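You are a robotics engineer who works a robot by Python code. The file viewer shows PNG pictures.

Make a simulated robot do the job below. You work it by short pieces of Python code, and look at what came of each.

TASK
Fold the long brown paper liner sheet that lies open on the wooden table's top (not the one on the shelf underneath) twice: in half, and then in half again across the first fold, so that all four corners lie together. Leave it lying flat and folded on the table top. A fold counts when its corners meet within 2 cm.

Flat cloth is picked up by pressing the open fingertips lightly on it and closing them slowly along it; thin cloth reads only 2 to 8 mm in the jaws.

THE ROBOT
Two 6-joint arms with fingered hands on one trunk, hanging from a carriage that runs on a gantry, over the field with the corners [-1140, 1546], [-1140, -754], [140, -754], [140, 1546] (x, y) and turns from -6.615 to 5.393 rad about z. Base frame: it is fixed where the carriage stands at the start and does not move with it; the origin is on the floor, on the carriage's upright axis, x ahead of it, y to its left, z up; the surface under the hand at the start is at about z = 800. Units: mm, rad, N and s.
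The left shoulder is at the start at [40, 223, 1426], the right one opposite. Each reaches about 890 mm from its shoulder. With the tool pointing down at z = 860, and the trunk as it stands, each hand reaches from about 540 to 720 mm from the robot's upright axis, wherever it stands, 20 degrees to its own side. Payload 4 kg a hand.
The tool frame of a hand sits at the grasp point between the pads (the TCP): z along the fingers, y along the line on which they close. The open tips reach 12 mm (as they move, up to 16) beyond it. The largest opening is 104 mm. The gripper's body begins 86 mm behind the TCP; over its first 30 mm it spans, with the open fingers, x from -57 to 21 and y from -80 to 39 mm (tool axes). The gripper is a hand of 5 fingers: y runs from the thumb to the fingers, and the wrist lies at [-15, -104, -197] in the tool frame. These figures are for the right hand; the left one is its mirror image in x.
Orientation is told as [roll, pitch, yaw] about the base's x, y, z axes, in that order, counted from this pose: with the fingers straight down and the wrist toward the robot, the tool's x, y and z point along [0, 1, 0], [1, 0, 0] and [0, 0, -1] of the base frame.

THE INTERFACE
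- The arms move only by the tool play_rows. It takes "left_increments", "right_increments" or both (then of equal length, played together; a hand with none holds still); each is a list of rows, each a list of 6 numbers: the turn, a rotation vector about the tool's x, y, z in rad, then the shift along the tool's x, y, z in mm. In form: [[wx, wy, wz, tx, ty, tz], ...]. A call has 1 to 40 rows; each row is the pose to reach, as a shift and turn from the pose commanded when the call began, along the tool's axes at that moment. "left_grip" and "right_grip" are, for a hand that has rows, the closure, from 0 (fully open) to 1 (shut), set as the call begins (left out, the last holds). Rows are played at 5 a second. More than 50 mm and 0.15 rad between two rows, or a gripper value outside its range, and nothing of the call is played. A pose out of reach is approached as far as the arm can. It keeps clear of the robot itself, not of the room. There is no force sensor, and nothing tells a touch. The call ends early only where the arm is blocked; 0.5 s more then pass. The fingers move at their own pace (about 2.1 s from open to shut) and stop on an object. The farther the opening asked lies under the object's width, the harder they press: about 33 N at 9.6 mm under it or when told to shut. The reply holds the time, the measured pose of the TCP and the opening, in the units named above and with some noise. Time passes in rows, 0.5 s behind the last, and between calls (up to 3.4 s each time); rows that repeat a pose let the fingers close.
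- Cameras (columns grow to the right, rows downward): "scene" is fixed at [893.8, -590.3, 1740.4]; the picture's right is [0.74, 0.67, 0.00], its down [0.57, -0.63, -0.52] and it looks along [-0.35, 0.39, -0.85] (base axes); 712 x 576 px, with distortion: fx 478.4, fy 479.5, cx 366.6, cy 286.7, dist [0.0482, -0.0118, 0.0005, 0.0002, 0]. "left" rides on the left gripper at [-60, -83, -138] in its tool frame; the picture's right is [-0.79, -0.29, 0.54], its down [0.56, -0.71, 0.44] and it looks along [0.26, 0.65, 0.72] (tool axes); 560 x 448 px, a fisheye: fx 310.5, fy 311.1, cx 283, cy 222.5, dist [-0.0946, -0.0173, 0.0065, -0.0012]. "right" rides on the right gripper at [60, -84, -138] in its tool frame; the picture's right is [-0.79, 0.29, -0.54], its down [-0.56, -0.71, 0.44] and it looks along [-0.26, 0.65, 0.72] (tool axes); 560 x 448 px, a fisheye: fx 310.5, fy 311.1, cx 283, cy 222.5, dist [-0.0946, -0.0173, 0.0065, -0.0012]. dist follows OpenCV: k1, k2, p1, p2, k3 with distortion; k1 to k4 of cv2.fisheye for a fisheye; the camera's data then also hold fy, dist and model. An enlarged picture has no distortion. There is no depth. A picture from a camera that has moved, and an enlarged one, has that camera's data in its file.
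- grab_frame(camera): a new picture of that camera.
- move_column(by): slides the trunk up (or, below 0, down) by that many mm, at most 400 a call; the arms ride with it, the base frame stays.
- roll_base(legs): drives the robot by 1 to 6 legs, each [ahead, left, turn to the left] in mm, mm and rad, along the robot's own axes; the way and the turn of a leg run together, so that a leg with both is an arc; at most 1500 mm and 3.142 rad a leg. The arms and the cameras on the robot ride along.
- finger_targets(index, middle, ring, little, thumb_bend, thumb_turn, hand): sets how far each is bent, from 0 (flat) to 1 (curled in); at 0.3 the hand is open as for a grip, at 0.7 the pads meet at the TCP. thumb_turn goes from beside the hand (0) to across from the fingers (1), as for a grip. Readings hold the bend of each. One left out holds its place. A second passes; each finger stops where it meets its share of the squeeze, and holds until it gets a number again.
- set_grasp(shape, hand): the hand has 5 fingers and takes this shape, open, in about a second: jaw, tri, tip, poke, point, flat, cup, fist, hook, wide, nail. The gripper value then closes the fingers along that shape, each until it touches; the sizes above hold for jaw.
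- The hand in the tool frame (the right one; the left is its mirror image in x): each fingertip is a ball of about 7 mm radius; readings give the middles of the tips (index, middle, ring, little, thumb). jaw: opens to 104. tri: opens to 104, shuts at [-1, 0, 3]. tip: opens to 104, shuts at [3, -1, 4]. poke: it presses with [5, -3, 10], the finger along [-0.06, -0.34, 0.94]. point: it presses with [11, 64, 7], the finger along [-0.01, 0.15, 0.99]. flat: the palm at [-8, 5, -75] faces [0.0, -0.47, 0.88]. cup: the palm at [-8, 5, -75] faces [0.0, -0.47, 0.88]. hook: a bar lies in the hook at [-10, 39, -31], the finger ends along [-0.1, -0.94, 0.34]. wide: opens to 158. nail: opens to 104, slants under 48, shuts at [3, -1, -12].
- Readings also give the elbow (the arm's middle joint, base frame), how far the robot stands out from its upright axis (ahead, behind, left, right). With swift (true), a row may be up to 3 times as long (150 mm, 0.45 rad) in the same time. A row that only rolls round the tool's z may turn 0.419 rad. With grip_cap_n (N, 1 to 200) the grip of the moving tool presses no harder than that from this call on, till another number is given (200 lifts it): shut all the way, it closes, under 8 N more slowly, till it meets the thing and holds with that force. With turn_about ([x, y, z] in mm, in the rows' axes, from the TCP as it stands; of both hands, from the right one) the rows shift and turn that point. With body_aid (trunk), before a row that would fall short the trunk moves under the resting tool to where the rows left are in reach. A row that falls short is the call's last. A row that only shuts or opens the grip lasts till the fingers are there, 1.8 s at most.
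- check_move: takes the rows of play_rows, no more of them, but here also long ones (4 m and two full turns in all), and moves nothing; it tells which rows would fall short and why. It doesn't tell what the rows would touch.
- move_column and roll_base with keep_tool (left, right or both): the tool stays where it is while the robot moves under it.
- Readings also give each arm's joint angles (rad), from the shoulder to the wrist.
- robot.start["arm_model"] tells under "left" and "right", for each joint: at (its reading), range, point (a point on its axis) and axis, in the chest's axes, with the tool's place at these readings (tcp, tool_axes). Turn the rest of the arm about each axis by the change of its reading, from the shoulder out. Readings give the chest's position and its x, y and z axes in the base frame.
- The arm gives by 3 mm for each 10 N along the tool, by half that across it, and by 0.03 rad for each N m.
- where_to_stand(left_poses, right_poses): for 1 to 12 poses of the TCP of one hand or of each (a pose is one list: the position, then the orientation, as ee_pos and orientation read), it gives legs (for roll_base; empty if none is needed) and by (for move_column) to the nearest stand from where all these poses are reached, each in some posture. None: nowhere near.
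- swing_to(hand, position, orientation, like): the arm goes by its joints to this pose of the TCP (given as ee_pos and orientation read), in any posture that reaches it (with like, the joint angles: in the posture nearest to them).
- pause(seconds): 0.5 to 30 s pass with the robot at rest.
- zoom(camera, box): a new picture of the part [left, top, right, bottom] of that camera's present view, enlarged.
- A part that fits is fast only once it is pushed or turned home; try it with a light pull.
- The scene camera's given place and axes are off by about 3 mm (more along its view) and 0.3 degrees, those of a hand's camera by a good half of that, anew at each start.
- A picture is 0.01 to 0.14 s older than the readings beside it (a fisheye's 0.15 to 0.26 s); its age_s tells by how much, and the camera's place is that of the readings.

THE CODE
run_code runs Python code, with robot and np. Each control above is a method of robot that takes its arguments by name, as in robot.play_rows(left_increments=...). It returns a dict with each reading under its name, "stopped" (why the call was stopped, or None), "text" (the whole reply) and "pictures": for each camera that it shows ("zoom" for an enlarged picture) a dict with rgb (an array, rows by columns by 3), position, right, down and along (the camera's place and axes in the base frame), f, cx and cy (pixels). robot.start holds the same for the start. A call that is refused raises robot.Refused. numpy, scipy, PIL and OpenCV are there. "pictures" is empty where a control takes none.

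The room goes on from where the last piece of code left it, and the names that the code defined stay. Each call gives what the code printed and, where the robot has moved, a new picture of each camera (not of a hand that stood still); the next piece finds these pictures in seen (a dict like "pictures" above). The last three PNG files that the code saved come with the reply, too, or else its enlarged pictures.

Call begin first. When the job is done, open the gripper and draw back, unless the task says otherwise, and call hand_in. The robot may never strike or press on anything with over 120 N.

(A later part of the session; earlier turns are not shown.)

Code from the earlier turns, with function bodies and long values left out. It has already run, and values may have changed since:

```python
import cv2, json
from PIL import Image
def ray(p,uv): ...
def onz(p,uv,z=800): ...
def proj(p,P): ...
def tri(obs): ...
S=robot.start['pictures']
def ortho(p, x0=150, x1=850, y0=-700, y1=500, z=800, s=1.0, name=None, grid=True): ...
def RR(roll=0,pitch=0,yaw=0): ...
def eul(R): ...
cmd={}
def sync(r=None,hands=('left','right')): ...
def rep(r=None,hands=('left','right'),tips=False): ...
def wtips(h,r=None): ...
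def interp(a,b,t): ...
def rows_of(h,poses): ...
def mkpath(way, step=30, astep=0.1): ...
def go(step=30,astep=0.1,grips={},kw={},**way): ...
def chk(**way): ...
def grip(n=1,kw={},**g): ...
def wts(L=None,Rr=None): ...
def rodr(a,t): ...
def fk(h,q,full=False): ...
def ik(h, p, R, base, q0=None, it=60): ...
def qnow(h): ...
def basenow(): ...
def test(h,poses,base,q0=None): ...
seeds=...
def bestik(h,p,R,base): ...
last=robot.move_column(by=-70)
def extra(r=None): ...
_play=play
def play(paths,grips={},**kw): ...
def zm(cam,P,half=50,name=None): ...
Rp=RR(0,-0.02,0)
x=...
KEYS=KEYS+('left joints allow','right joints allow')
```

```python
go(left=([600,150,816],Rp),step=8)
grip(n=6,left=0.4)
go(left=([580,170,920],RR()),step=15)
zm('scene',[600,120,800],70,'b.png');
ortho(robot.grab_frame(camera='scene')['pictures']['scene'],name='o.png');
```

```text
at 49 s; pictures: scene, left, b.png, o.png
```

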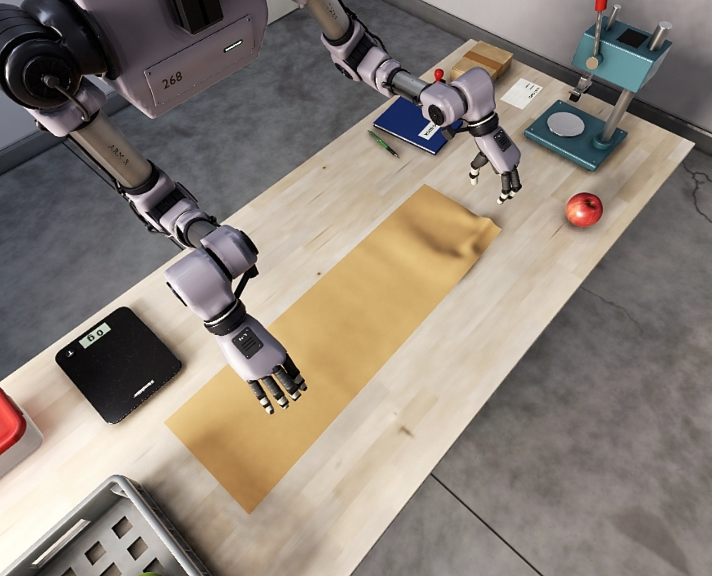

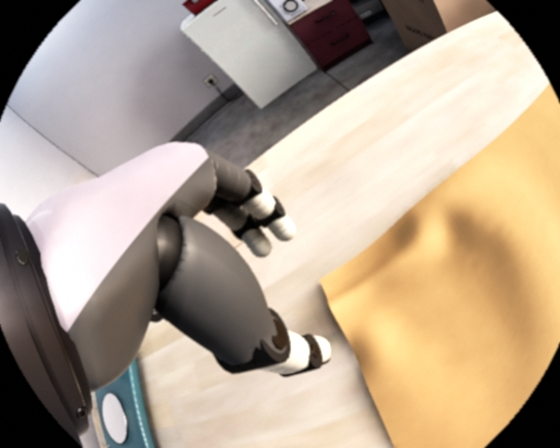

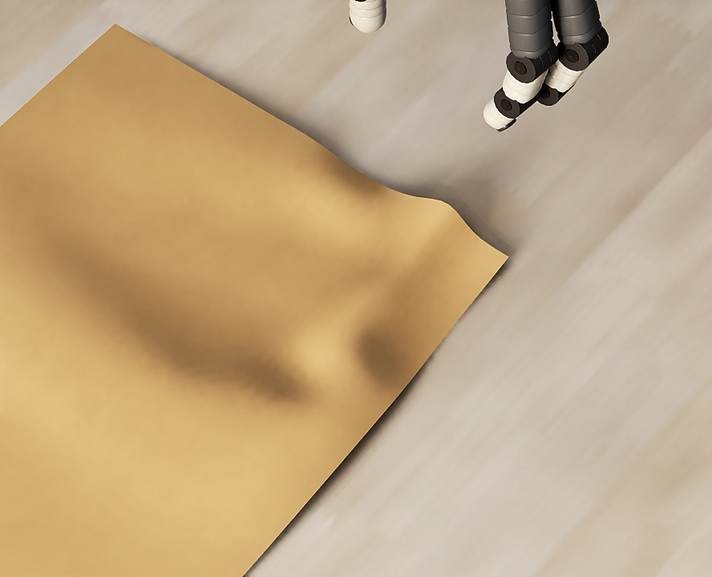

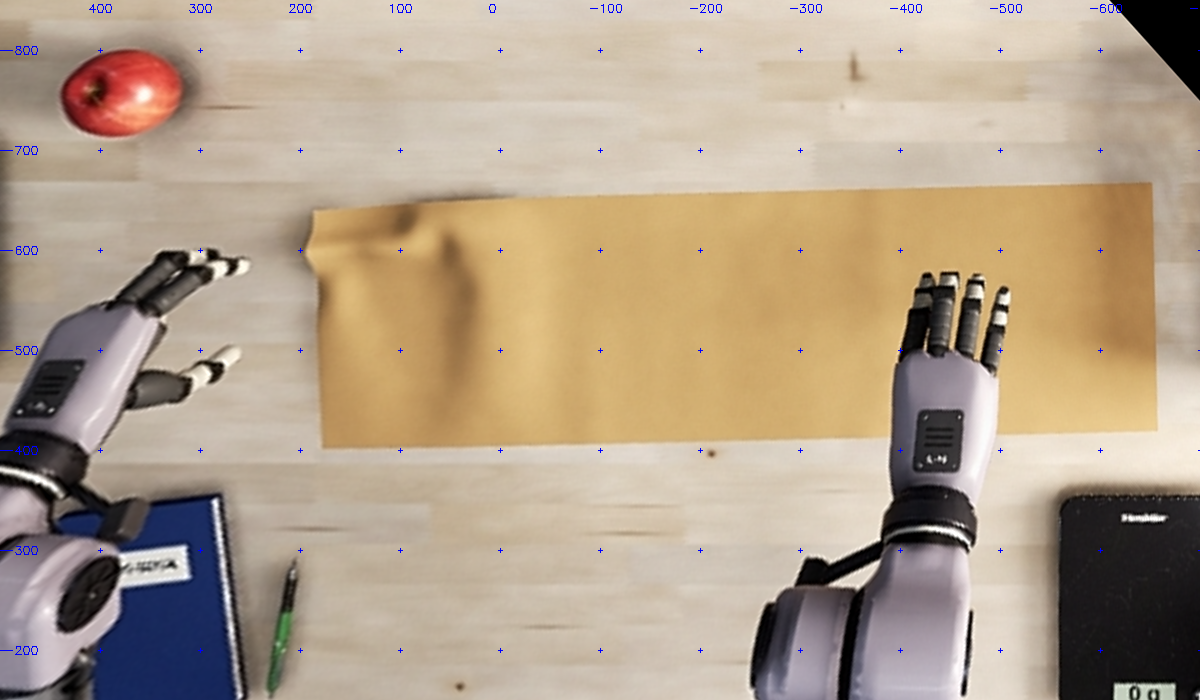

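```python
Y=np.pi/2
poses=[([600,215,815],RR(0,0.85,Y)),([535,200,860],RR(0,0.8,Y)),([535,300,950],RR(0,0.6,Y)),([535,0,1130],RR(0,0.0,Y)),([535,-300,1000],RR(0,-0.4,Y)),([535,-480,830],RR(0,-0.6,Y))]
res=[]
for hd in (0,0.3,0.6,0.9):
  for by in range(-300,500,100):
    for cz in (1356,):
        o=[bestik('right',p,R,(130,by,hd,cz)) for p,R in poses]
        print(hd,by,' '.join('%4.1f'%r[2] if r else '   .' for r in o), o[0][0] if o[0] else '')
```

```text
0 -300    .    .    .    .  0.3  0.4 
0 -200    .    .    .    .  0.3  0.3 
0 -100    .    .    .    .  0.4  0.1 
0 0    .    .    .    .  0.4    . 
0 100    .    .    .    .  0.3    . 
0 200    .    .    .  0.1  0.0    . 
0 300    .    .    .  0.4    .    . 
0 400  0.0    .    .  0.6    .    . [ 0.3 -0.4  1.1 -0.5 -1.5 -1.4]
0.3 -300    .    .    .    .  0.6  0.8 
0.3 -200    .    .    .    .  0.7  0.6 
0.3 -100    .    .    .    .  0.3  0.3 
0.3 0    .    .    .    .    .    . 
0.3 100    .    .    .    .    .    . 
0.3 200    .    .    .    .  0.2    . 
0.3 300  0.1  0.0    .    .    .    . [ 0.2 -0.3  1.3 -0.5 -1.6 -1.2]
0.3 400  0.3  0.1    .    .    .    . [ 0.2 -0.1  1.5 -0.3 -1.7 -1.3]
0.6 -300    .    .    .    .  0.5  0.5 
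0.6 -200    .    .    .    .    .  0.5 
0.6 -100    .    .    .    .    .  0.2 
0.6 0  0.0    .    .    .    .    . [ 0.8 -0.4  0.4 -0.4 -1.4 -0.5]
0.6 100  0.1    .    .    .    .    . [ 0.4 -0.3  1.  -0.4 -1.6 -0.8]
0.6 200  0.2  0.1    .    .    .    . [ 0.2 -0.2  1.4 -0.4 -1.7 -0.9]
0.6 300  0.2  0.1    .    .    .    . [ 0.1 -0.   1.6 -0.2 -1.8 -1. ]
0.6 400  0.2  0.1  0.1    .    .    . [-0.1  0.2  1.8  0.1 -1.8 -0.9]
0.9 -300    .    .    .    .    .  0.1 
0.9 -200    .    .    .  0.1    .  0.1 
0.9 -100    .  0.1    .    .    .    . 
0.9 0  0.2  0.1  0.0    .    .    . [ 0.5 -0.2  1.  -0.3 -1.7 -0.6]
0.9 100  0.2  0.1    .    .    .    . [ 0.2 -0.1  1.4 -0.2 -1.8 -0.7]
0.9 200  0.2  0.0    .    .    .    . [-0.   0.1  1.7 -0.  -1.8 -0.7]
0.9 300  0.2  0.2  0.1    .    .    . [-0.3  0.4  1.9  0.2 -1.8 -0.6]
0.9 400  0.5  0.1    .    .    .    . [-0.6  0.7  2.   0.5 -1.5 -0.4]
at 49 s; pictures: none, as the robot has not moved
```

```python
seeds['right']=[np.array([0.2,0.1,1.2,-0.2,-1.3,-1.0]),np.array([0.3,0.5,1.5,0,-0.6,-1.2])]+seeds['right'][:1]
for cz in (1480,1580):
 for hd in (0.3,0.6,0.9):
  for by in range(-200,500,100):
        o=[bestik('right',p,R,(130,by,hd,cz)) for p,R in poses]
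        print(cz,hd,by,' '.join('%4.1f'%r[2] if r else '   .' for r in o), o[0][0] if o[0] else '')
```

```text
1480 0.3 -200    .    .    .    .  0.5    . 
1480 0.3 -100    .    .    .    .  0.7    . 
1480 0.3 0    .    .    .    .  0.6    . 
1480 0.3 100    .    .    .  0.1  0.5    . 
1480 0.3 200    .    .    .  0.2  0.2    . 
1480 0.3 300  0.2  0.1    .    .    .    . [ 0.4 -0.2  0.7 -0.4 -1.2 -1. ]
1480 0.3 400  0.3  0.3  0.1    .    .    . [ 0.2 -0.1  1.  -0.3 -1.3 -1.2]
1480 0.6 -200    .    .    .    .  0.4    . 
1480 0.6 -100    .    .    .    .  0.1    . 
1480 0.6 0    .    .    .    .    .    . 
1480 0.6 100    .  0.0    .    .  0.1    . 
1480 0.6 200  0.2  0.2    .    .  0.1    . [ 0.3 -0.2  0.8 -0.3 -1.3 -0.8]
1480 0.6 300  0.4  0.3  0.2    .    .    . [ 0.1 -0.   1.1 -0.2 -1.4 -0.9]
1480 0.6 400  0.6  0.5  0.2    .    .    . [-0.   0.2  1.3 -0.  -1.4 -1. ]
1480 0.9 -200    .    .    .  0.1    .    . 
1480 0.9 -100    .    .  0.1    .    .    . 
1480 0.9 0    .  0.2  0.1    .    .    . 
1480 0.9 100  0.4  0.3  0.1    .    .    . [ 0.3 -0.   0.9 -0.2 -1.3 -0.6]
1480 0.9 200  0.5  0.4  0.3    .    .    . [ 0.1  0.1  1.2 -0.1 -1.4 -0.7]
1480 0.9 300  0.6  0.5  0.3    .    .    . [-0.2  0.2  1.4  0.1 -1.4 -0.7]
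1480 0.9 400  0.7  0.5  0.3    .    .    . [-0.4  0.4  1.5  0.3 -1.3 -0.7]
1580 0.3 -200    .    .    .    .  0.8    . 
1580 0.3 -100    .    .    .    .  0.8    . 
1580 0.3 0    .    .    .  0.2  0.7    . 
1580 0.3 100    .    .    .  0.3  0.4    . 
1580 0.3 200    .  0.1    .  0.4    .    . 
1580 0.3 300    .  0.2  0.0  0.5    .    . 
1580 0.3 400    .  0.3  0.2    .    .    . 
1580 0.6 -200    .    .    .    .  0.6    . 
1580 0.6 -100    .    .    .  0.2  0.5    . 
1580 0.6 0    .    .    .  0.2  0.3    . 
1580 0.6 100    .  0.1    .  0.2  0.4    . 
1580 0.6 200    .  0.2  0.1    .    .    . 
1580 0.6 300    .  0.4  0.2    .    .    . 
1580 0.6 400  0.5  0.5  0.4    .    .    . [ 0.2  0.1  0.5 -0.1 -0.9 -1. ]
1580 0.9 -200    .    .    .  0.3  0.3    . 
1580 0.9 -100    .    .    .  0.2  0.2    . 
1580 0.9 0    .    .  0.1  0.1  0.2    . 
1580 0.9 100    .  0.3  0.2    .    .    . 
1580 0.9 200  0.3  0.4  0.3    .    .    . [ 0.4  0.1  0.3 -0.1 -0.8 -0.6]
1580 0.9 300  0.6  0.5  0.5    .    .    . [ 0.1  0.2  0.8  0.  -1.  -0.7]
1580 0.9 400  0.7  0.7  0.6    .    .    . [-0.1  0.3  0.9  0.2 -0.9 -0.8]
at 49 s; pictures: none, as the robot has not moved
```

```python
def drive(x,y,hd,**kw):
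    global last
    bx,by,bh=last['robot x, y, heading']
    d=rodr([0,0,1],bh).T@np.array([x-bx,y-by,0])
    legs=[]
    if np.hypot(d[0],d[1])>2: legs.append([float(d[0]),float(d[1]),0.])
    if abs(hd-bh)>0.01: legs.append([0.,0.,float(hd-bh)])
    last=robot.roll_base(legs=legs,**kw); sync(); extra(); print('base',last['robot x, y, heading'],last['chest position'],last['stopped'])
def column(by,**kw):
    global last
    last=robot.move_column(by=float(by),**kw); sync(); extra(); print('chest',last['chest position'],last['stopped'])
print(onz(S['scene'],[[700,150],[620,100]],0))
column(124)
go(left=([530,100,1120],RR()))
drive(130,-231,0.7)
last=robot.set_grasp(shape='tip',hand='right')
chk(right=([600,-400,980],RR(0,0.85,Y)))
go(right=([600,-400,980],RR(0,0.85,Y)),grips={'right':0.3}); rep(tips=True)
```

```text
[[ 874.6 1929.3   -0. ]
 [ 395.8 2024.6    0. ]]
chest [129.7, -232.4, 1478.9] None
base [129.1, -230.6, 0.689] [129.8, -232.1, 1479.0] None
every row is in reach
right fingertips at the last pose, as now bent (base frame): [[589.0, -366.0, 936.0], [610.0, -368.0, 1013.0], [626.0, -368.0, 1020.0], [642.0, -364.0, 1026.0], [600.0, -441.0, 1024.0]]
left [ 230.5  278.8 1119.9] d [-0.2  0.3  0.2] ori [-0.003, 0.004, 0.686] w 63.7 bend [0.46, 0.46, 0.95, 0.96, 0.45, 0.99]
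   tips [[266.3, 295.7, 1116.3], [253.7, 311.1, 1116.4], [208.6, 295.0, 1174.9], [196.8, 304.8, 1181.4], [200.5, 254.7, 1117.3]]
right [ 600.5 -402.4  983.1] d [ 0.5 -2.4  3.1] ori [0.007, 0.854, 1.581] w 72.0 bend [0.42, 0.93, 0.95, 0.96, 0.42, 0.99]
   tips [[591.9, -376.4, 948.0], [611.0, -369.3, 1016.5], [626.0, -364.8, 1024.4], [643.0, -361.6, 1030.5], [600.7, -433.4, 1014.0]]
at 58 s; pictures: scene, right, left
```

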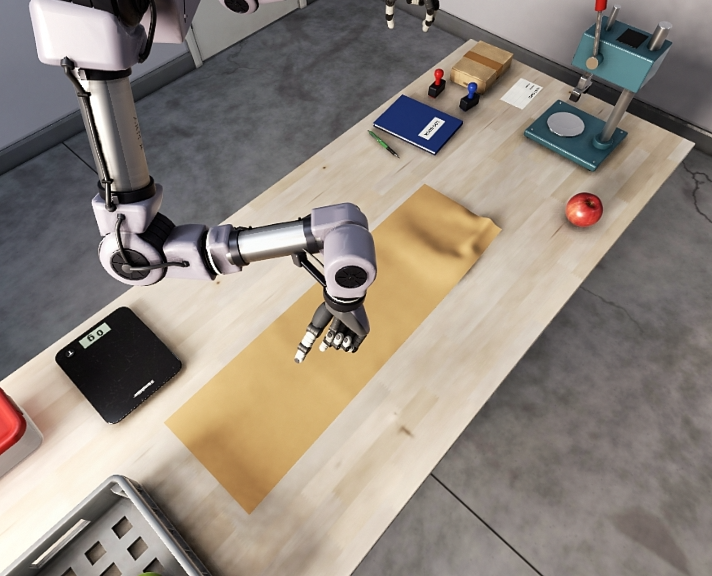

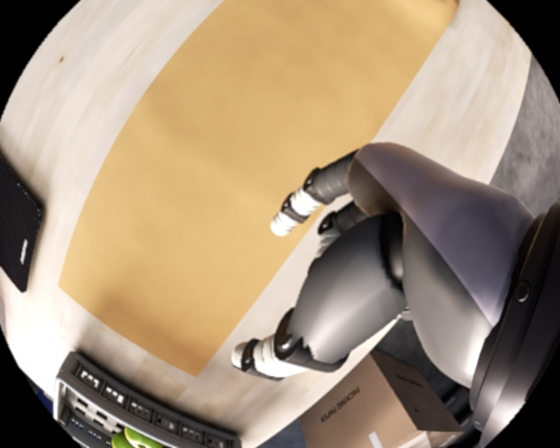

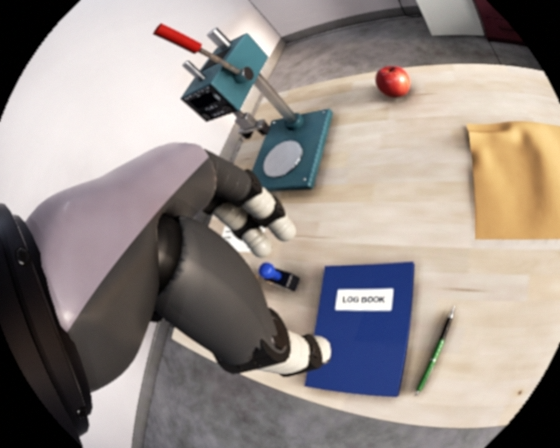

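```python
a=zm('left',[600,183,810],40,'a.png'); b=zm('scene',[600,183,810],35,'b.png')
drive(130,390,0.689)
rep(tips=True)
```

```text
base [139.9, 384.0, 0.689] [136.8, 383.6, 1479.2] None
left [ 237.8  895.3 1119. ] d [0. 0. 0.] ori [-0.003, 0.004, 0.685] w 63.7 bend [0.46, 0.46, 0.95, 0.96, 0.45, 0.99]
   tips [[273.6, 912.1, 1115.4], [261.0, 927.6, 1115.5], [215.9, 911.5, 1174.0], [204.1, 921.3, 1180.5], [207.7, 871.2, 1116.4]]
right [606.  215.3 982.2] d [0. 0. 0.] ori [0.008, 0.853, 1.577] w 72.0 bend [0.42, 0.93, 0.95, 0.96, 0.42, 0.99]
   tips [[597.5, 241.3, 947.1], [616.7, 248.3, 1015.6], [631.7, 252.7, 1023.5], [648.7, 255.9, 1029.6], [606.1, 184.2, 1013.1]]
at 62 s; pictures: scene, right, left, a.png, b.png
```

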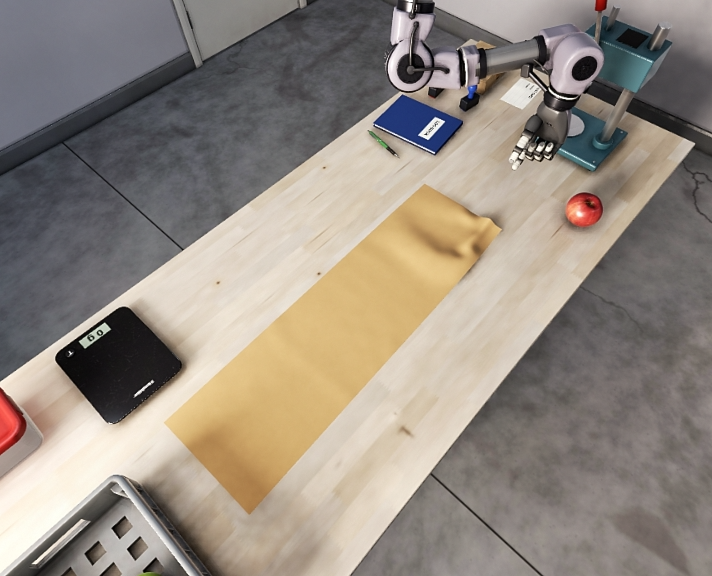

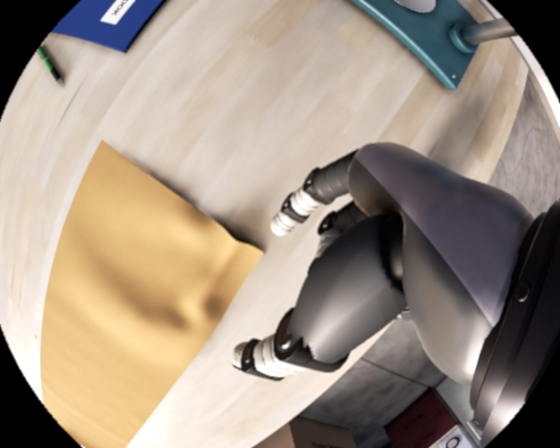

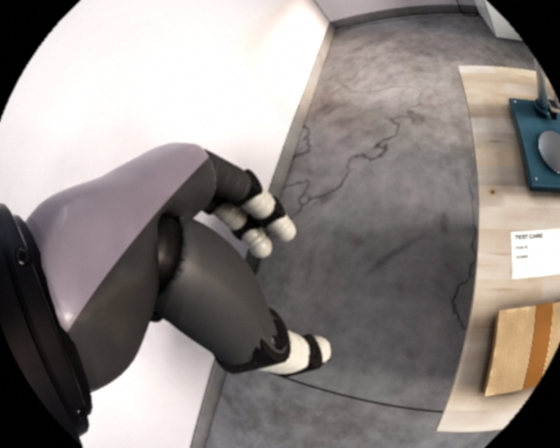

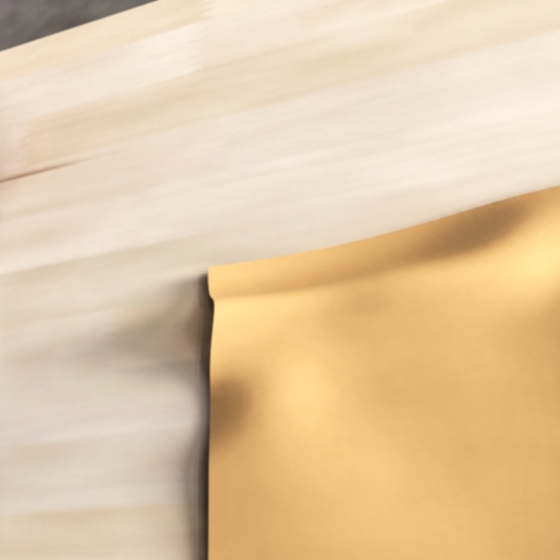

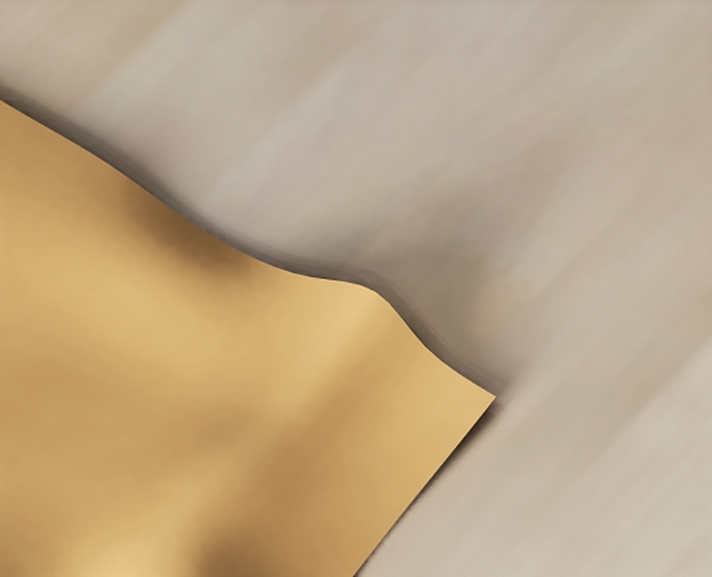

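```python
print('apex',tri([(a,[214,299]),(b,[374,289])]), tri([(a,[214,299]),(b,[374,289]),(seen['right'],[236,240])]))
print('corner',tri([(a,[208,267]),(b,[496,397]),(seen['right'],[263,251])]))
print('near corner',tri([(seen['scene'],[425,184]),(seen['right'],[103,141])]))
def tipoff(h,i,R): return R@np.array(last[h+'_fingertips'][i])
Rs=RR(0,0.85,Y)
off=tipoff('right',0,Rs); print(off)
go(right=(np.array([603,215,830])-off,Rs),step=20); rep(hands=['right'],tips=True)
go(right=(np.array([603,205,812])-off,Rs),step=6); rep(hands=['right'],tips=True)
zm('right',[603,190,810],70,'a.png');zm('scene',[600,183,830],50,'b.png');
```

```text
apex (array([605.1, 182.7, 817. ]), [1.8210767198733582, 1.821076719873417]) (array([603.5, 182.4, 817.3]), [2.6826018335920376, 1.8113348600008596, 2.4091750308256383])
corner (array([639.5, 185.8, 802. ]), [2.103287420384893, 1.7966243888366868, 3.1023283908030397])
near corner (array([402.4, 179.4, 798.2]), [1.6027251690940882, 1.602725169094163])
[ -8.3  26.1 -35.1]
right [612.4 190.6 864.4] d [ 1.1  1.7 -0.7] ori [0.002, 0.85, 1.571] w 72.0 bend [0.42, 0.93, 0.95, 0.96, 0.42, 0.99]
   tips [[604.1, 216.8, 829.3], [623.0, 223.5, 898.0], [638.0, 227.8, 905.9], [655.0, 231.0, 912.1], [612.3, 159.4, 895.2]]
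right [611.9 179.4 845.4] d [ 0.6  0.5 -1.7] ori [0.0, 0.849, 1.57] w 72.0 bend [0.42, 0.93, 0.95, 0.96, 0.42, 0.99]
   tips [[603.6, 205.6, 810.4], [622.4, 212.3, 879.0], [637.4, 216.6, 887.0], [654.4, 219.8, 893.2], [611.8, 148.2, 876.2]]
at 65 s; pictures: scene, right, a.png, b.png
```

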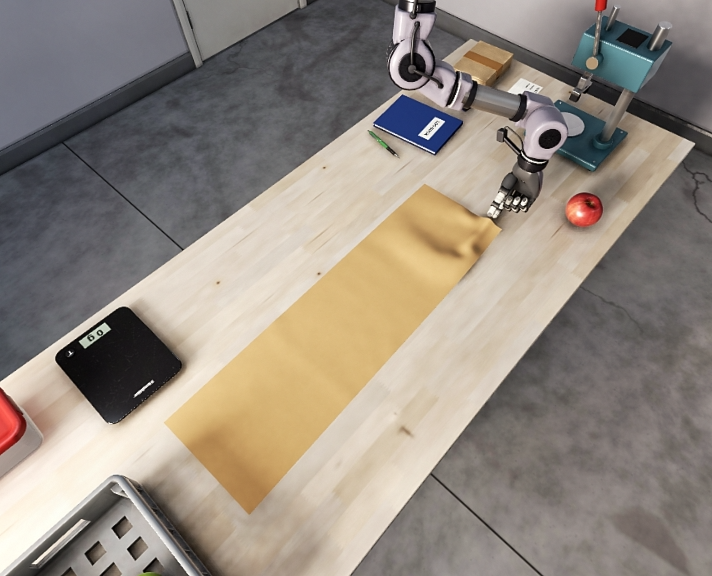

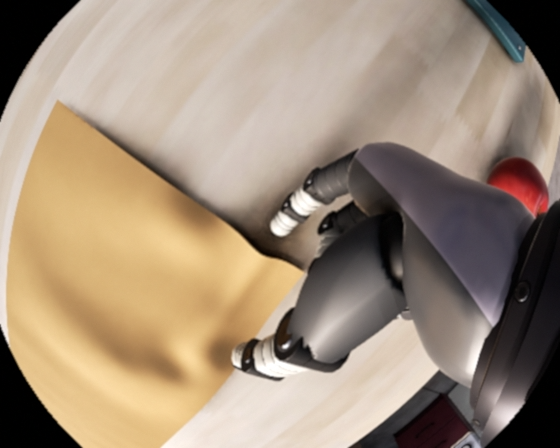

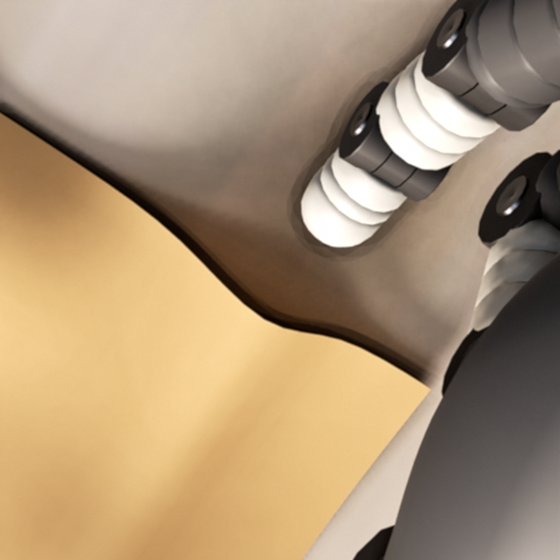

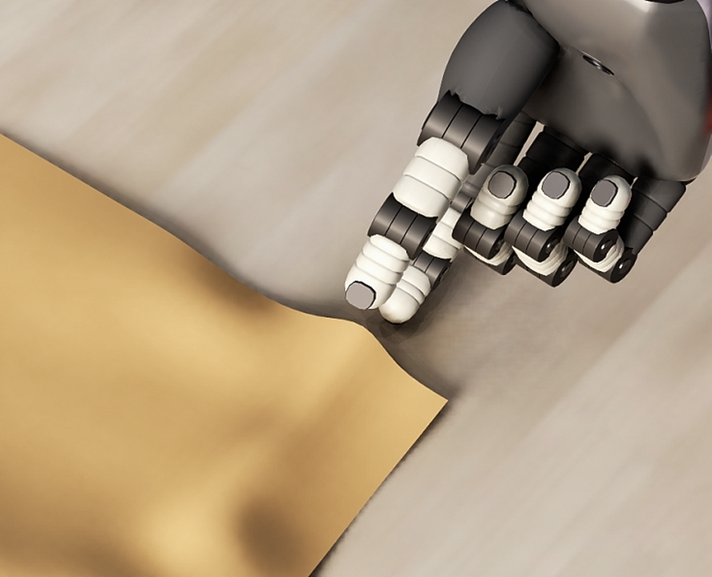

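```python
for zz in (809,807.5,806):
    go(right=(np.array([603,200,zz])-off,Rs),step=6); rep(hands=['right'],tips=True)
    if last['right_ee_pos'][2]-cmd['right'][0][2]>0.8: break
zt=zz+0.5
go(right=[(np.array([603,176,zt])-off,Rs),(np.array([603,166,zt+2])-off,Rs)],step=4); rep(hands=['right'],tips=True)
zm('right',[603,180,810],70,'a.png');zm('scene',[600,183,830],50,'b.png');
```

```text
right [611.9 173.4 842.6] d [ 0.6 -0.5 -1.5] ori [0.002, 0.849, 1.572] w 72.0 bend [0.42, 0.93, 0.95, 0.96, 0.42, 0.99]
   tips [[603.6, 199.6, 807.6], [622.5, 206.3, 876.2], [637.5, 210.6, 884.1], [654.5, 213.8, 890.3], [611.8, 142.2, 873.4]]
right [612.1 174.7 842.1] d [ 0.8  0.8 -0.5] ori [0.002, 0.85, 1.573] w 72.0 bend [0.43, 0.93, 0.95, 0.96, 0.42, 0.99]
   tips [[603.9, 199.3, 808.1], [622.6, 207.6, 875.7], [637.6, 212.0, 883.6], [654.6, 215.2, 889.8], [612.1, 143.5, 872.9]]
right [611.5 174.3 841.9] d [0.2 0.4 0.8] ori [-0.001, 0.847, 1.572] w 71.0 bend [0.43, 0.93, 0.95, 0.96, 0.42, 0.99]
   tips [[602.0, 199.2, 808.5], [621.9, 207.1, 875.6], [636.9, 211.5, 883.5], [653.9, 214.7, 889.8], [611.4, 143.0, 872.6]]
right [610.3 141.  843.8] d [-1.   1.1  0.2] ori [-0.001, 0.848, 1.572] w 74.0 bend [0.42, 0.93, 0.95, 0.96, 0.42, 0.99]
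   tips [[600.1, 167.2, 807.7], [620.7, 173.9, 877.5], [635.7, 178.2, 885.4], [652.7, 181.4, 891.7], [610.2, 109.8, 874.5]]
at 69 s; pictures: scene, right, a.png, b.png
```

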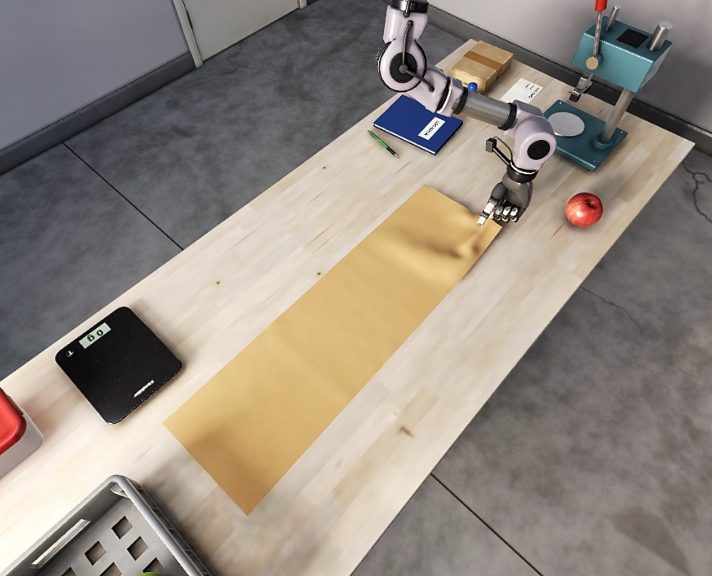

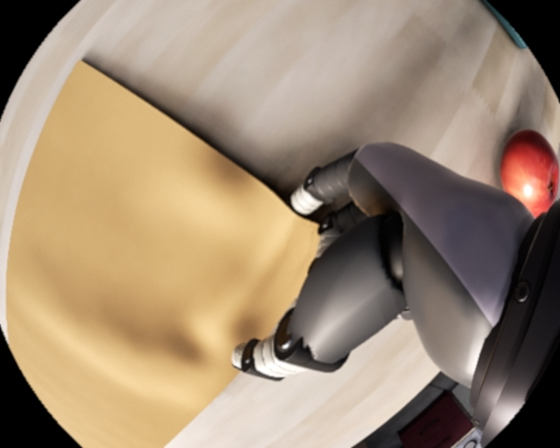

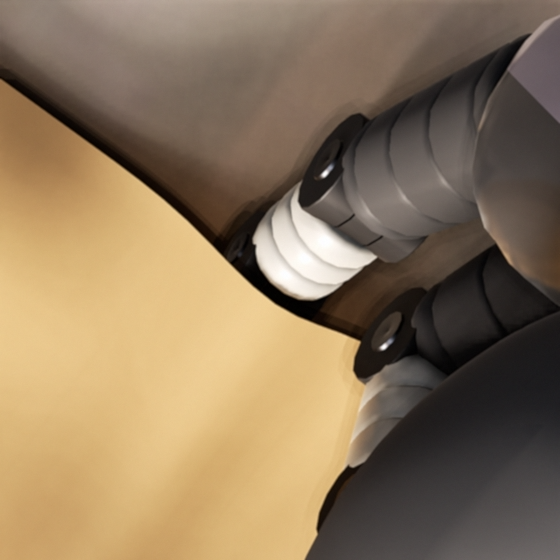

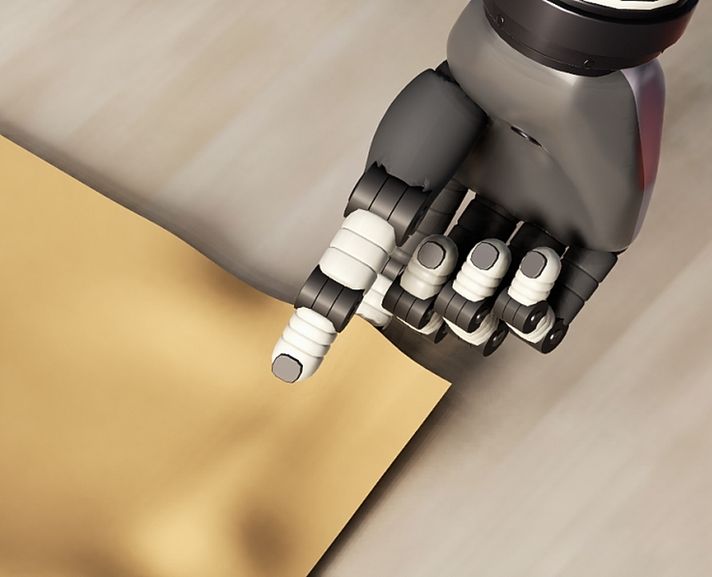

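```python
go(right=[(np.array([603,160,818])-off,Rs),(np.array([565,156,818])-off,Rs)],step=5); rep(hands=['right'],tips=True)
zm('right',[565,180,810],110,'a.png');zm('scene',[550,170,830],70,'b.png');
```

```text
right [573.  130.3 852.8] d [-0.3  0.4 -0.3] ori [-0.001, 0.848, 1.572] w 74.1 bend [0.42, 0.93, 0.95, 0.96, 0.42, 0.99]
   tips [[564.3, 153.7, 818.7], [583.4, 163.2, 886.5], [598.4, 167.5, 894.4], [615.4, 170.7, 900.7], [572.9, 99.1, 883.5]]
at 72 s; pictures: scene, right, a.png, b.png
```

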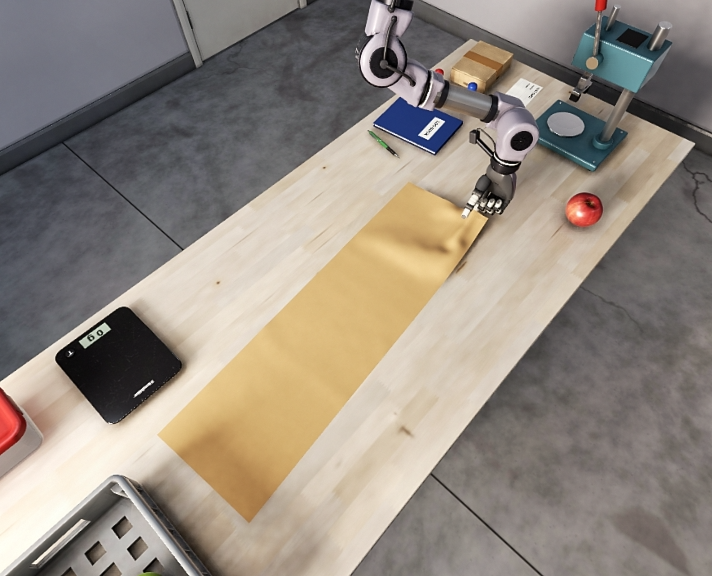

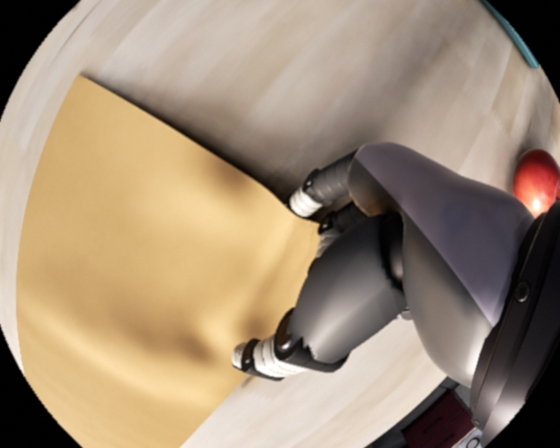

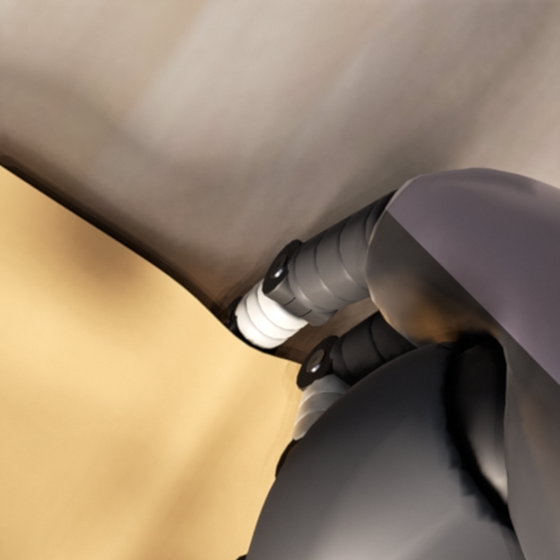

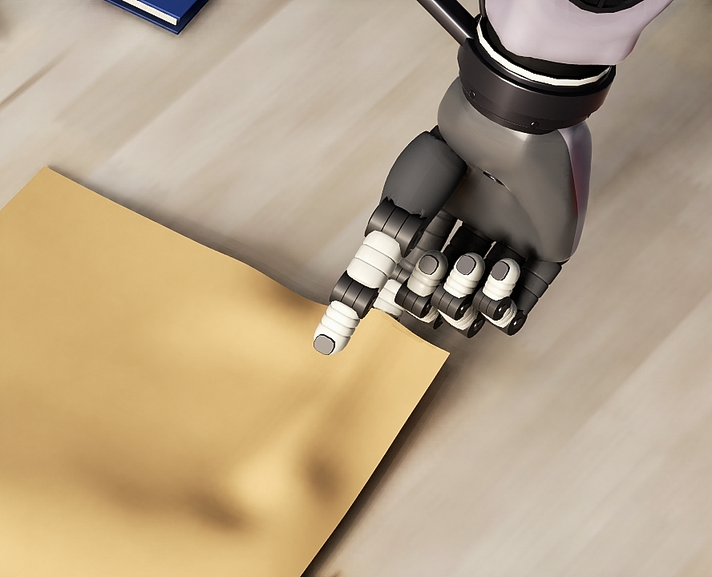

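```python
p0=cmd['right'][0].copy()
path=[(p0+np.array([0,20,-5])*min(1,(i+1)/6),Rs) for i in range(12)]
play({'right':path},{'right':1.0},grip_cap_n=12); rep(hands=['right'],tips=True)
zm('right',last['right_ee_pos'],70,'a.png');zm('scene',last['right_ee_pos'],60,'b.png');
```

```text
right [573.4 151.4 848.1] d [0.1 1.5 0. ] ori [0.0, 0.85, 1.57] w 1.5 bend [0.71, 0.93, 0.95, 0.96, 0.66, 1.0]
   tips [[566.9, 149.0, 844.4], [583.9, 184.3, 881.7], [598.9, 188.6, 889.6], [615.9, 191.8, 895.9], [573.6, 140.5, 856.2]]
at 76 s; pictures: scene, right, a.png, b.png
```

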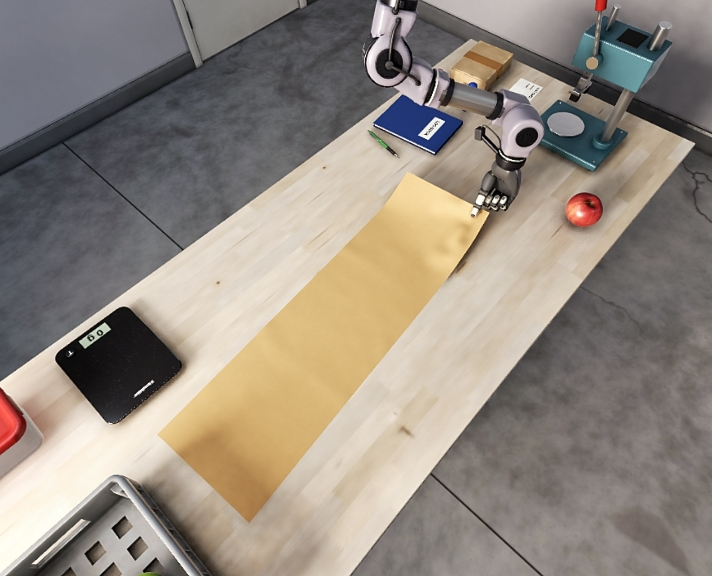

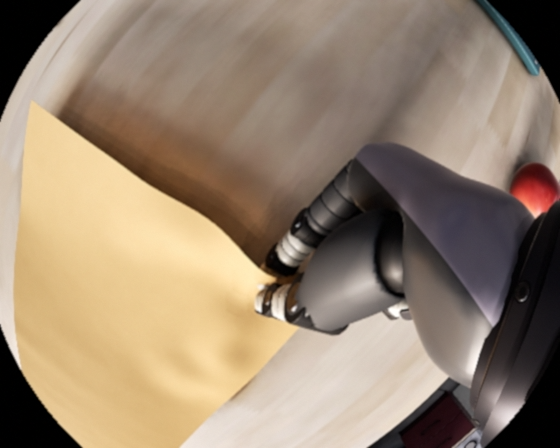

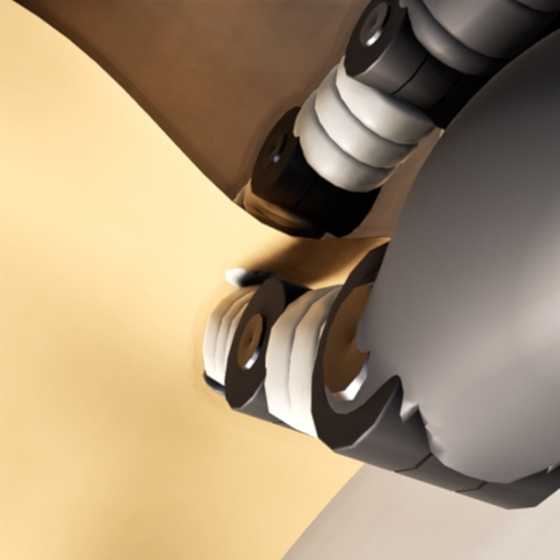

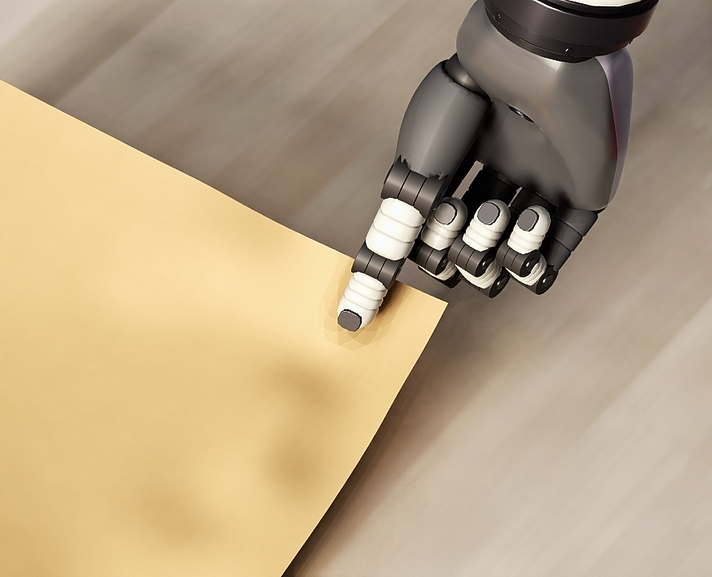

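```python
r=chk(right=[([590,220,865],Rs),([600,300,875],Rs)])
go(right=[([590,220,865],Rs),([600,300,875],Rs)],step=12); rep(hands=['right'],tips=True)
sc=robot.grab_frame(camera='scene')['pictures']['scene']; ortho(sc,name='o.png');
```

```text
every row is in reach
right fingertips at the last pose, as now bent (base frame): [[594.0, 300.0, 869.0], [610.0, 333.0, 908.0], [626.0, 337.0, 916.0], [642.0, 340.0, 922.0], [601.0, 292.0, 878.0]]
right [598.9 300.8 873.2] d [-1.1  0.8 -1.8] ori [0.002, 0.85, 1.571] w 0.1 bend [0.7, 1.0, 1.0, 1.0, 0.7, 1.0]
   tips [[592.4, 298.4, 869.5], [609.1, 344.4, 913.5], [626.5, 347.6, 919.5], [641.9, 348.4, 925.1], [602.3, 296.8, 874.4]]
at 80 s; pictures: scene, right, o.png
```

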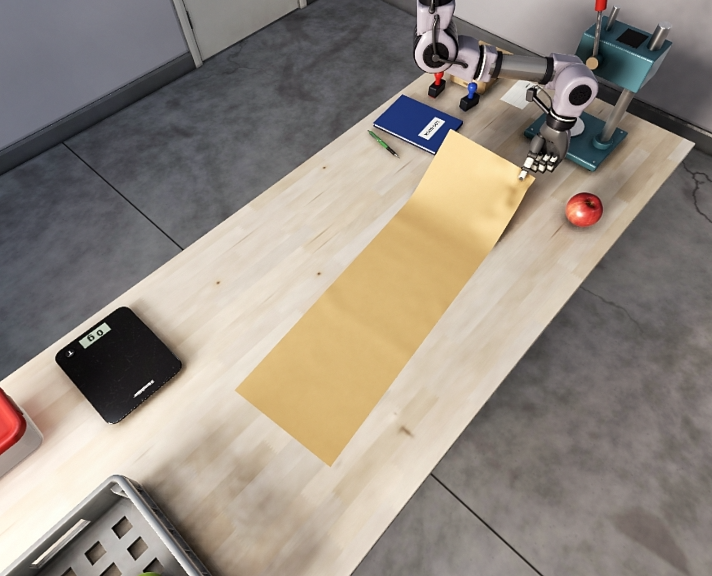

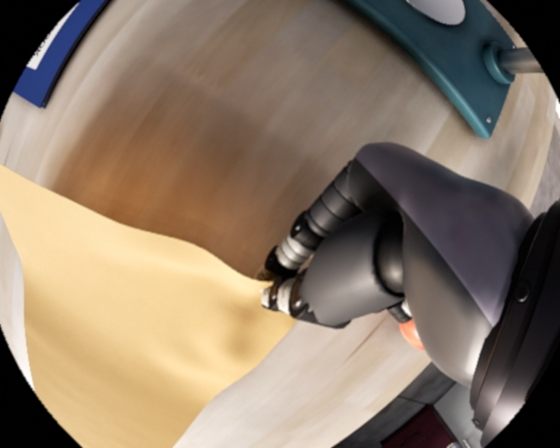

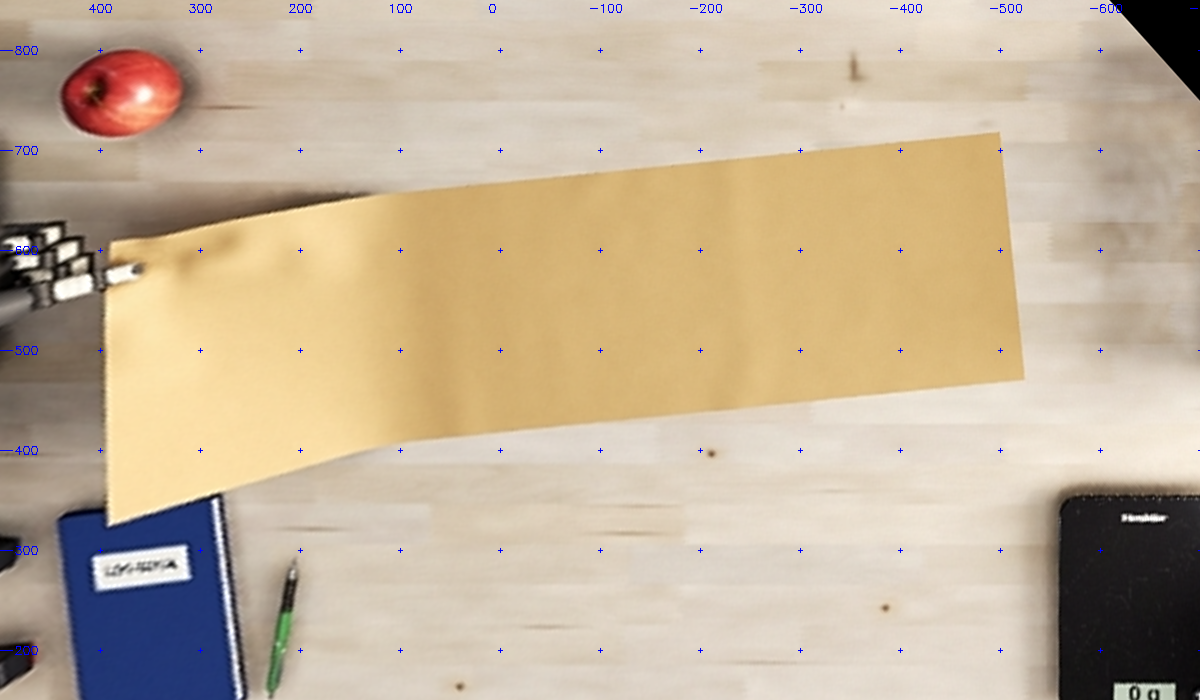

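```python
print(last['right_fingertips'])
zm('right',last['right_ee_pos'],50,'a.png');zm('scene',last['right_ee_pos'],35,'b.png');
```

```text
[[6.5, 1.2, 4.3], [-10.1, -1.5, -59.4], [-27.5, -3.9, -65.8], [-42.9, -7.6, -70.1], [-3.4, -3.6, 2.2]]
at 80 s; pictures: a.png, b.png
```

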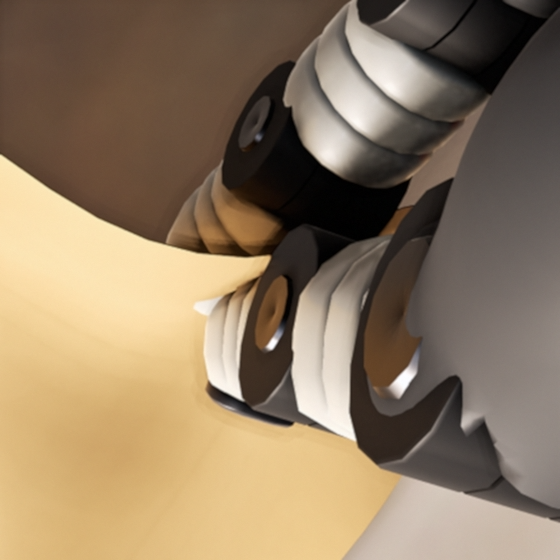

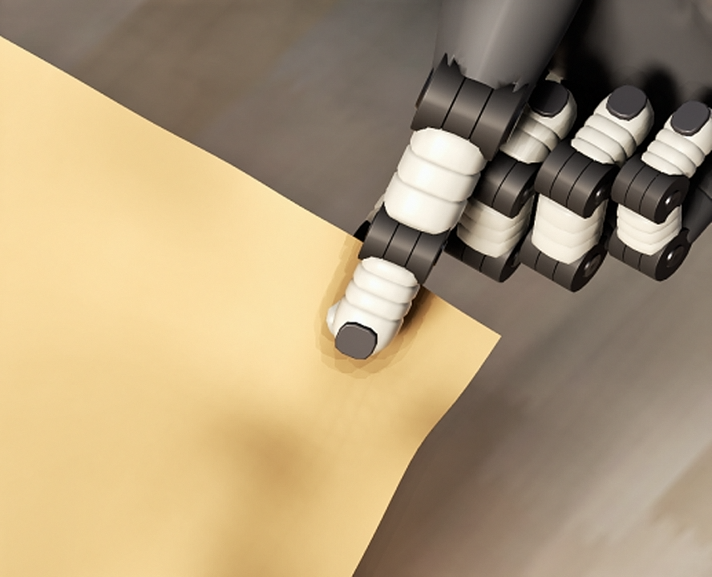

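```python
from scipy.optimize import minimize
def elastica(th0,L,Lg,h,thend,yend=None,kend=1.0):
    N=len(th0); ds=L/N
    def f(th):
        y=np.cumsum(np.cos(th))*ds; z=np.cumsum(np.sin(th))*ds
        d=np.diff(th); B=Lg**3
        E=0.5*B*np.sum(d**2)/ds; g=np.zeros(N); g[1:]+=B*d/ds; g[:-1]-=B*d/ds
        gz=np.full(N,ds); E+=np.sum(z)*ds
        k=30.; neg=np.minimum(z,0); E+=0.5*k*np.sum(neg**2); gz+=k*neg
        E+=0.5*100*(z[-1]-h)**2; gz[-1]+=100*(z[-1]-h); gy=np.zeros(N)
        if yend is not None: E+=0.5*100*(y[-1]-yend)**2; gy[-1]=100*(y[-1]-yend)
        E+=0.5*kend*B/ds*(th[-1]-thend)**2; g[-1]+=kend*B/ds*(th[-1]-thend)
        g+=np.cumsum(gz[::-1])[::-1]*np.cos(th)*ds-np.cumsum(gy[::-1])[::-1]*np.sin(th)*ds
        return E/1e4,g/1e4
    r=minimize(f,th0,jac=True,method='L-BFGS-B',options=dict(maxiter=5000,maxfun=10000,ftol=1e-14,gtol=1e-8)); th=r.x
    y=np.cumsum(np.cos(th))*ds; z=np.cumsum(np.sin(th))*ds
    return th,y,z,(0 if yend is None else 100*(yend-y[-1])), np.sum(z<1)*ds
im=np.full((450,1000,3),255,np.uint8)
th=np.zeros(40)
way=[(812-5,73,0.85),(750,170,0.55),(660,255,0.2),(560,310,-0.15),(450,330,-0.5),(340,310,-0.8),(230,250,-1.0),(130,180,-1.0),(60,110,-0.9),(30,50,-0.75),(25,35,-0.7)]
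for y,h,p in way:
    th,yy,zz,F,Lc=elastica(th,812,120,h,np.pi/2-p,y,0.15)
    print(y,h,p,'F/contact len',round(F),round(Lc),'minR',round(812/40/np.abs(np.diff(th)).max()),'end ang',round(np.degrees(th[-1])))
    cv2.polylines(im,[np.c_[yy+50,420-zz].astype(np.int32)],False,(0,0,0),1)
Image.fromarray(im).save('e.png')
```

```text
807 73 0.85 F/contact len 599 528 minR 565 end ang 26
750 170 0.55 F/contact len 117 487 minR 260 end ang 55
660 255 0.2 F/contact len 2 467 minR 174 end ang 79
560 310 -0.15 F/contact len -51 426 minR 137 end ang 97
450 330 -0.5 F/contact len -91 406 minR 107 end ang 115
340 310 -0.8 F/contact len -111 406 minR 84 end ang 133
230 250 -1.0 F/contact len -105 406 minR 68 end ang 150
130 180 -1.0 F/contact len -77 365 minR 57 end ang 159
60 110 -0.9 F/contact len -41 345 minR 51 end ang 163
30 50 -0.75 F/contact len -9 345 minR 48 end ang 164
25 35 -0.7 F/contact len 1 325 minR 47 end ang 164
at 80 s; pictures: e.png
```

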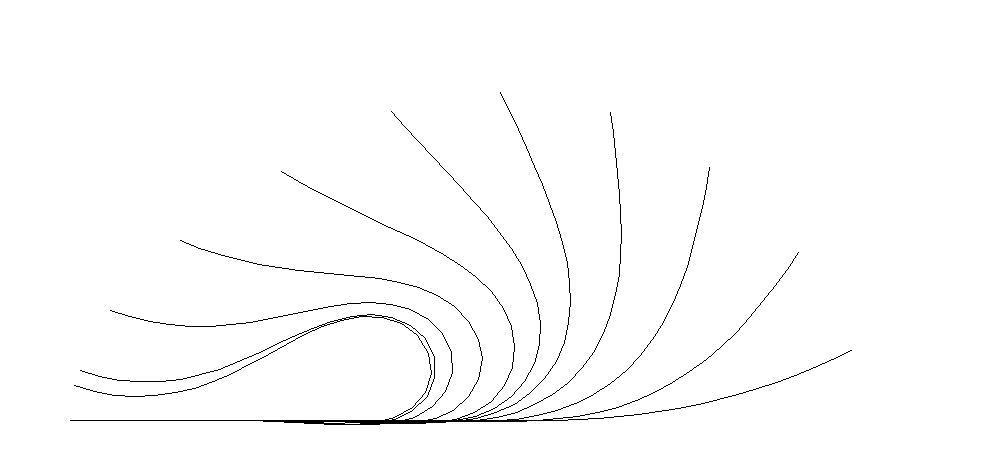

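```python
O=np.array([683,-502,800.]); u=np.array([-0.098,0.995,0])
W=[(O+u*y+[0,0,h],RR(0,p,Y+0.08)) for y,h,p in way]
for w in W: print(w[0])
def cont(h,poses,base,q):
    out=[]
    for p,R in poses:
        q2,e,m,_=ik(h,p,R,base,q,40)
        if e<0.01: q=q2
        out.append(m if e<0.01 else None)
    return out
for cz,hd,by in [(c,h,b) for c in (1480,1560,1620) for h in (0.0,0.35,0.69) for b in (384,250,100,-50,-200,-350)]:
    o=cont('right',W,(135,by,hd,cz),qnow('right'))
    if sum(x is not None and x>0.15 for x in o)>=3: print(cz,hd,by,' '.join('%4.1f'%r if r is not None else '   .' for r in o))
```

```text
[603.9 301.  873. ]
[609.5 244.2 970. ]
[ 618.3  154.7 1055. ]
[ 628.1   55.2 1110. ]
[ 638.9  -54.2 1130. ]
[ 649.7 -163.7 1110. ]
[ 660.5 -273.1 1050. ]
[ 670.3 -372.6  980. ]
[ 677.1 -442.3  910. ]
[ 680.1 -472.1  850. ]
[ 680.5 -477.1  835. ]
1480 0.35 384  0.2  0.2  0.5  0.4  0.2    .    .    .    .    .    .
1480 0.35 100    .    .  0.1  0.3  0.7  0.4    .    .    .    .    .
1480 0.35 -50    .    .    .  0.2  0.6  0.7  0.1    .    .    .    .
1480 0.35 -200    .    .    .    .  0.3  0.7  0.5    .    .    .    .
1480 0.35 -350    .    .    .    .    .  0.3  0.6  0.4    .    .    .
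1480 0.69 250  0.2  0.2  0.3    .    .    .    .    .    .    .    .
1480 0.69 -200    .    .  0.0  0.3  0.4  0.3  0.0    .    .    .    .
1480 0.69 -350    .    .    .  0.1  0.4  0.7  0.4  0.4    .    .    .
1560 0.35 384  0.2  0.4  0.5  0.8    .    .    .    .    .    .    .
1560 0.35 250    .  0.1  0.3  0.7  0.5    .    .    .    .    .    .
1560 0.35 100    .    .  0.1  0.4  0.7  0.2    .    .    .    .    .
1560 0.35 -50    .    .    .  0.2  0.6  0.6    .    .    .    .    .
1560 0.35 -200    .    .    .    .  0.3  0.7  0.2    .    .    .    .
1560 0.69 250  0.3  0.5  0.5    .    .    .    .    .    .    .    .
1560 0.69 100    .  0.2  0.4  0.4    .  0.0    .    .    .    .    .
1560 0.69 -50    .    .  0.2  0.5  0.6  0.0    .    .    .    .    .
1560 0.69 -200    .    .  0.1  0.3  0.6  0.5  0.3    .    .    .    .
1560 0.69 -350    .    .    .  0.1  0.4  0.8  0.5    .    .    .    .
1620 0.35 384    .  0.4  0.5  0.7    .    .    .    .    .    .    .
1620 0.35 250    .  0.2  0.4  0.6  0.4    .    .    .    .    .    .
1620 0.35 100    .    .  0.2  0.5  0.6    .    .    .    .    .    .
1620 0.35 -50    .    .    .  0.2  0.6  0.4    .    .    .    .    .
1620 0.69 384  0.4  0.7  0.4    .    .    .    .    .    .    .    .
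1620 0.69 250    .  0.4  0.6  0.3  0.1    .    .    .    .    .    .
1620 0.69 100    .  0.2  0.5  0.6  0.2    .    .    .    .    .    .
1620 0.69 -50    .    .  0.2  0.7  0.8  0.3    .    .    .    .    .
1620 0.69 -200    .    .  0.1  0.3  0.7  0.6    .    .    .    .    .
at 80 s; pictures: none, as the robot has not moved
```

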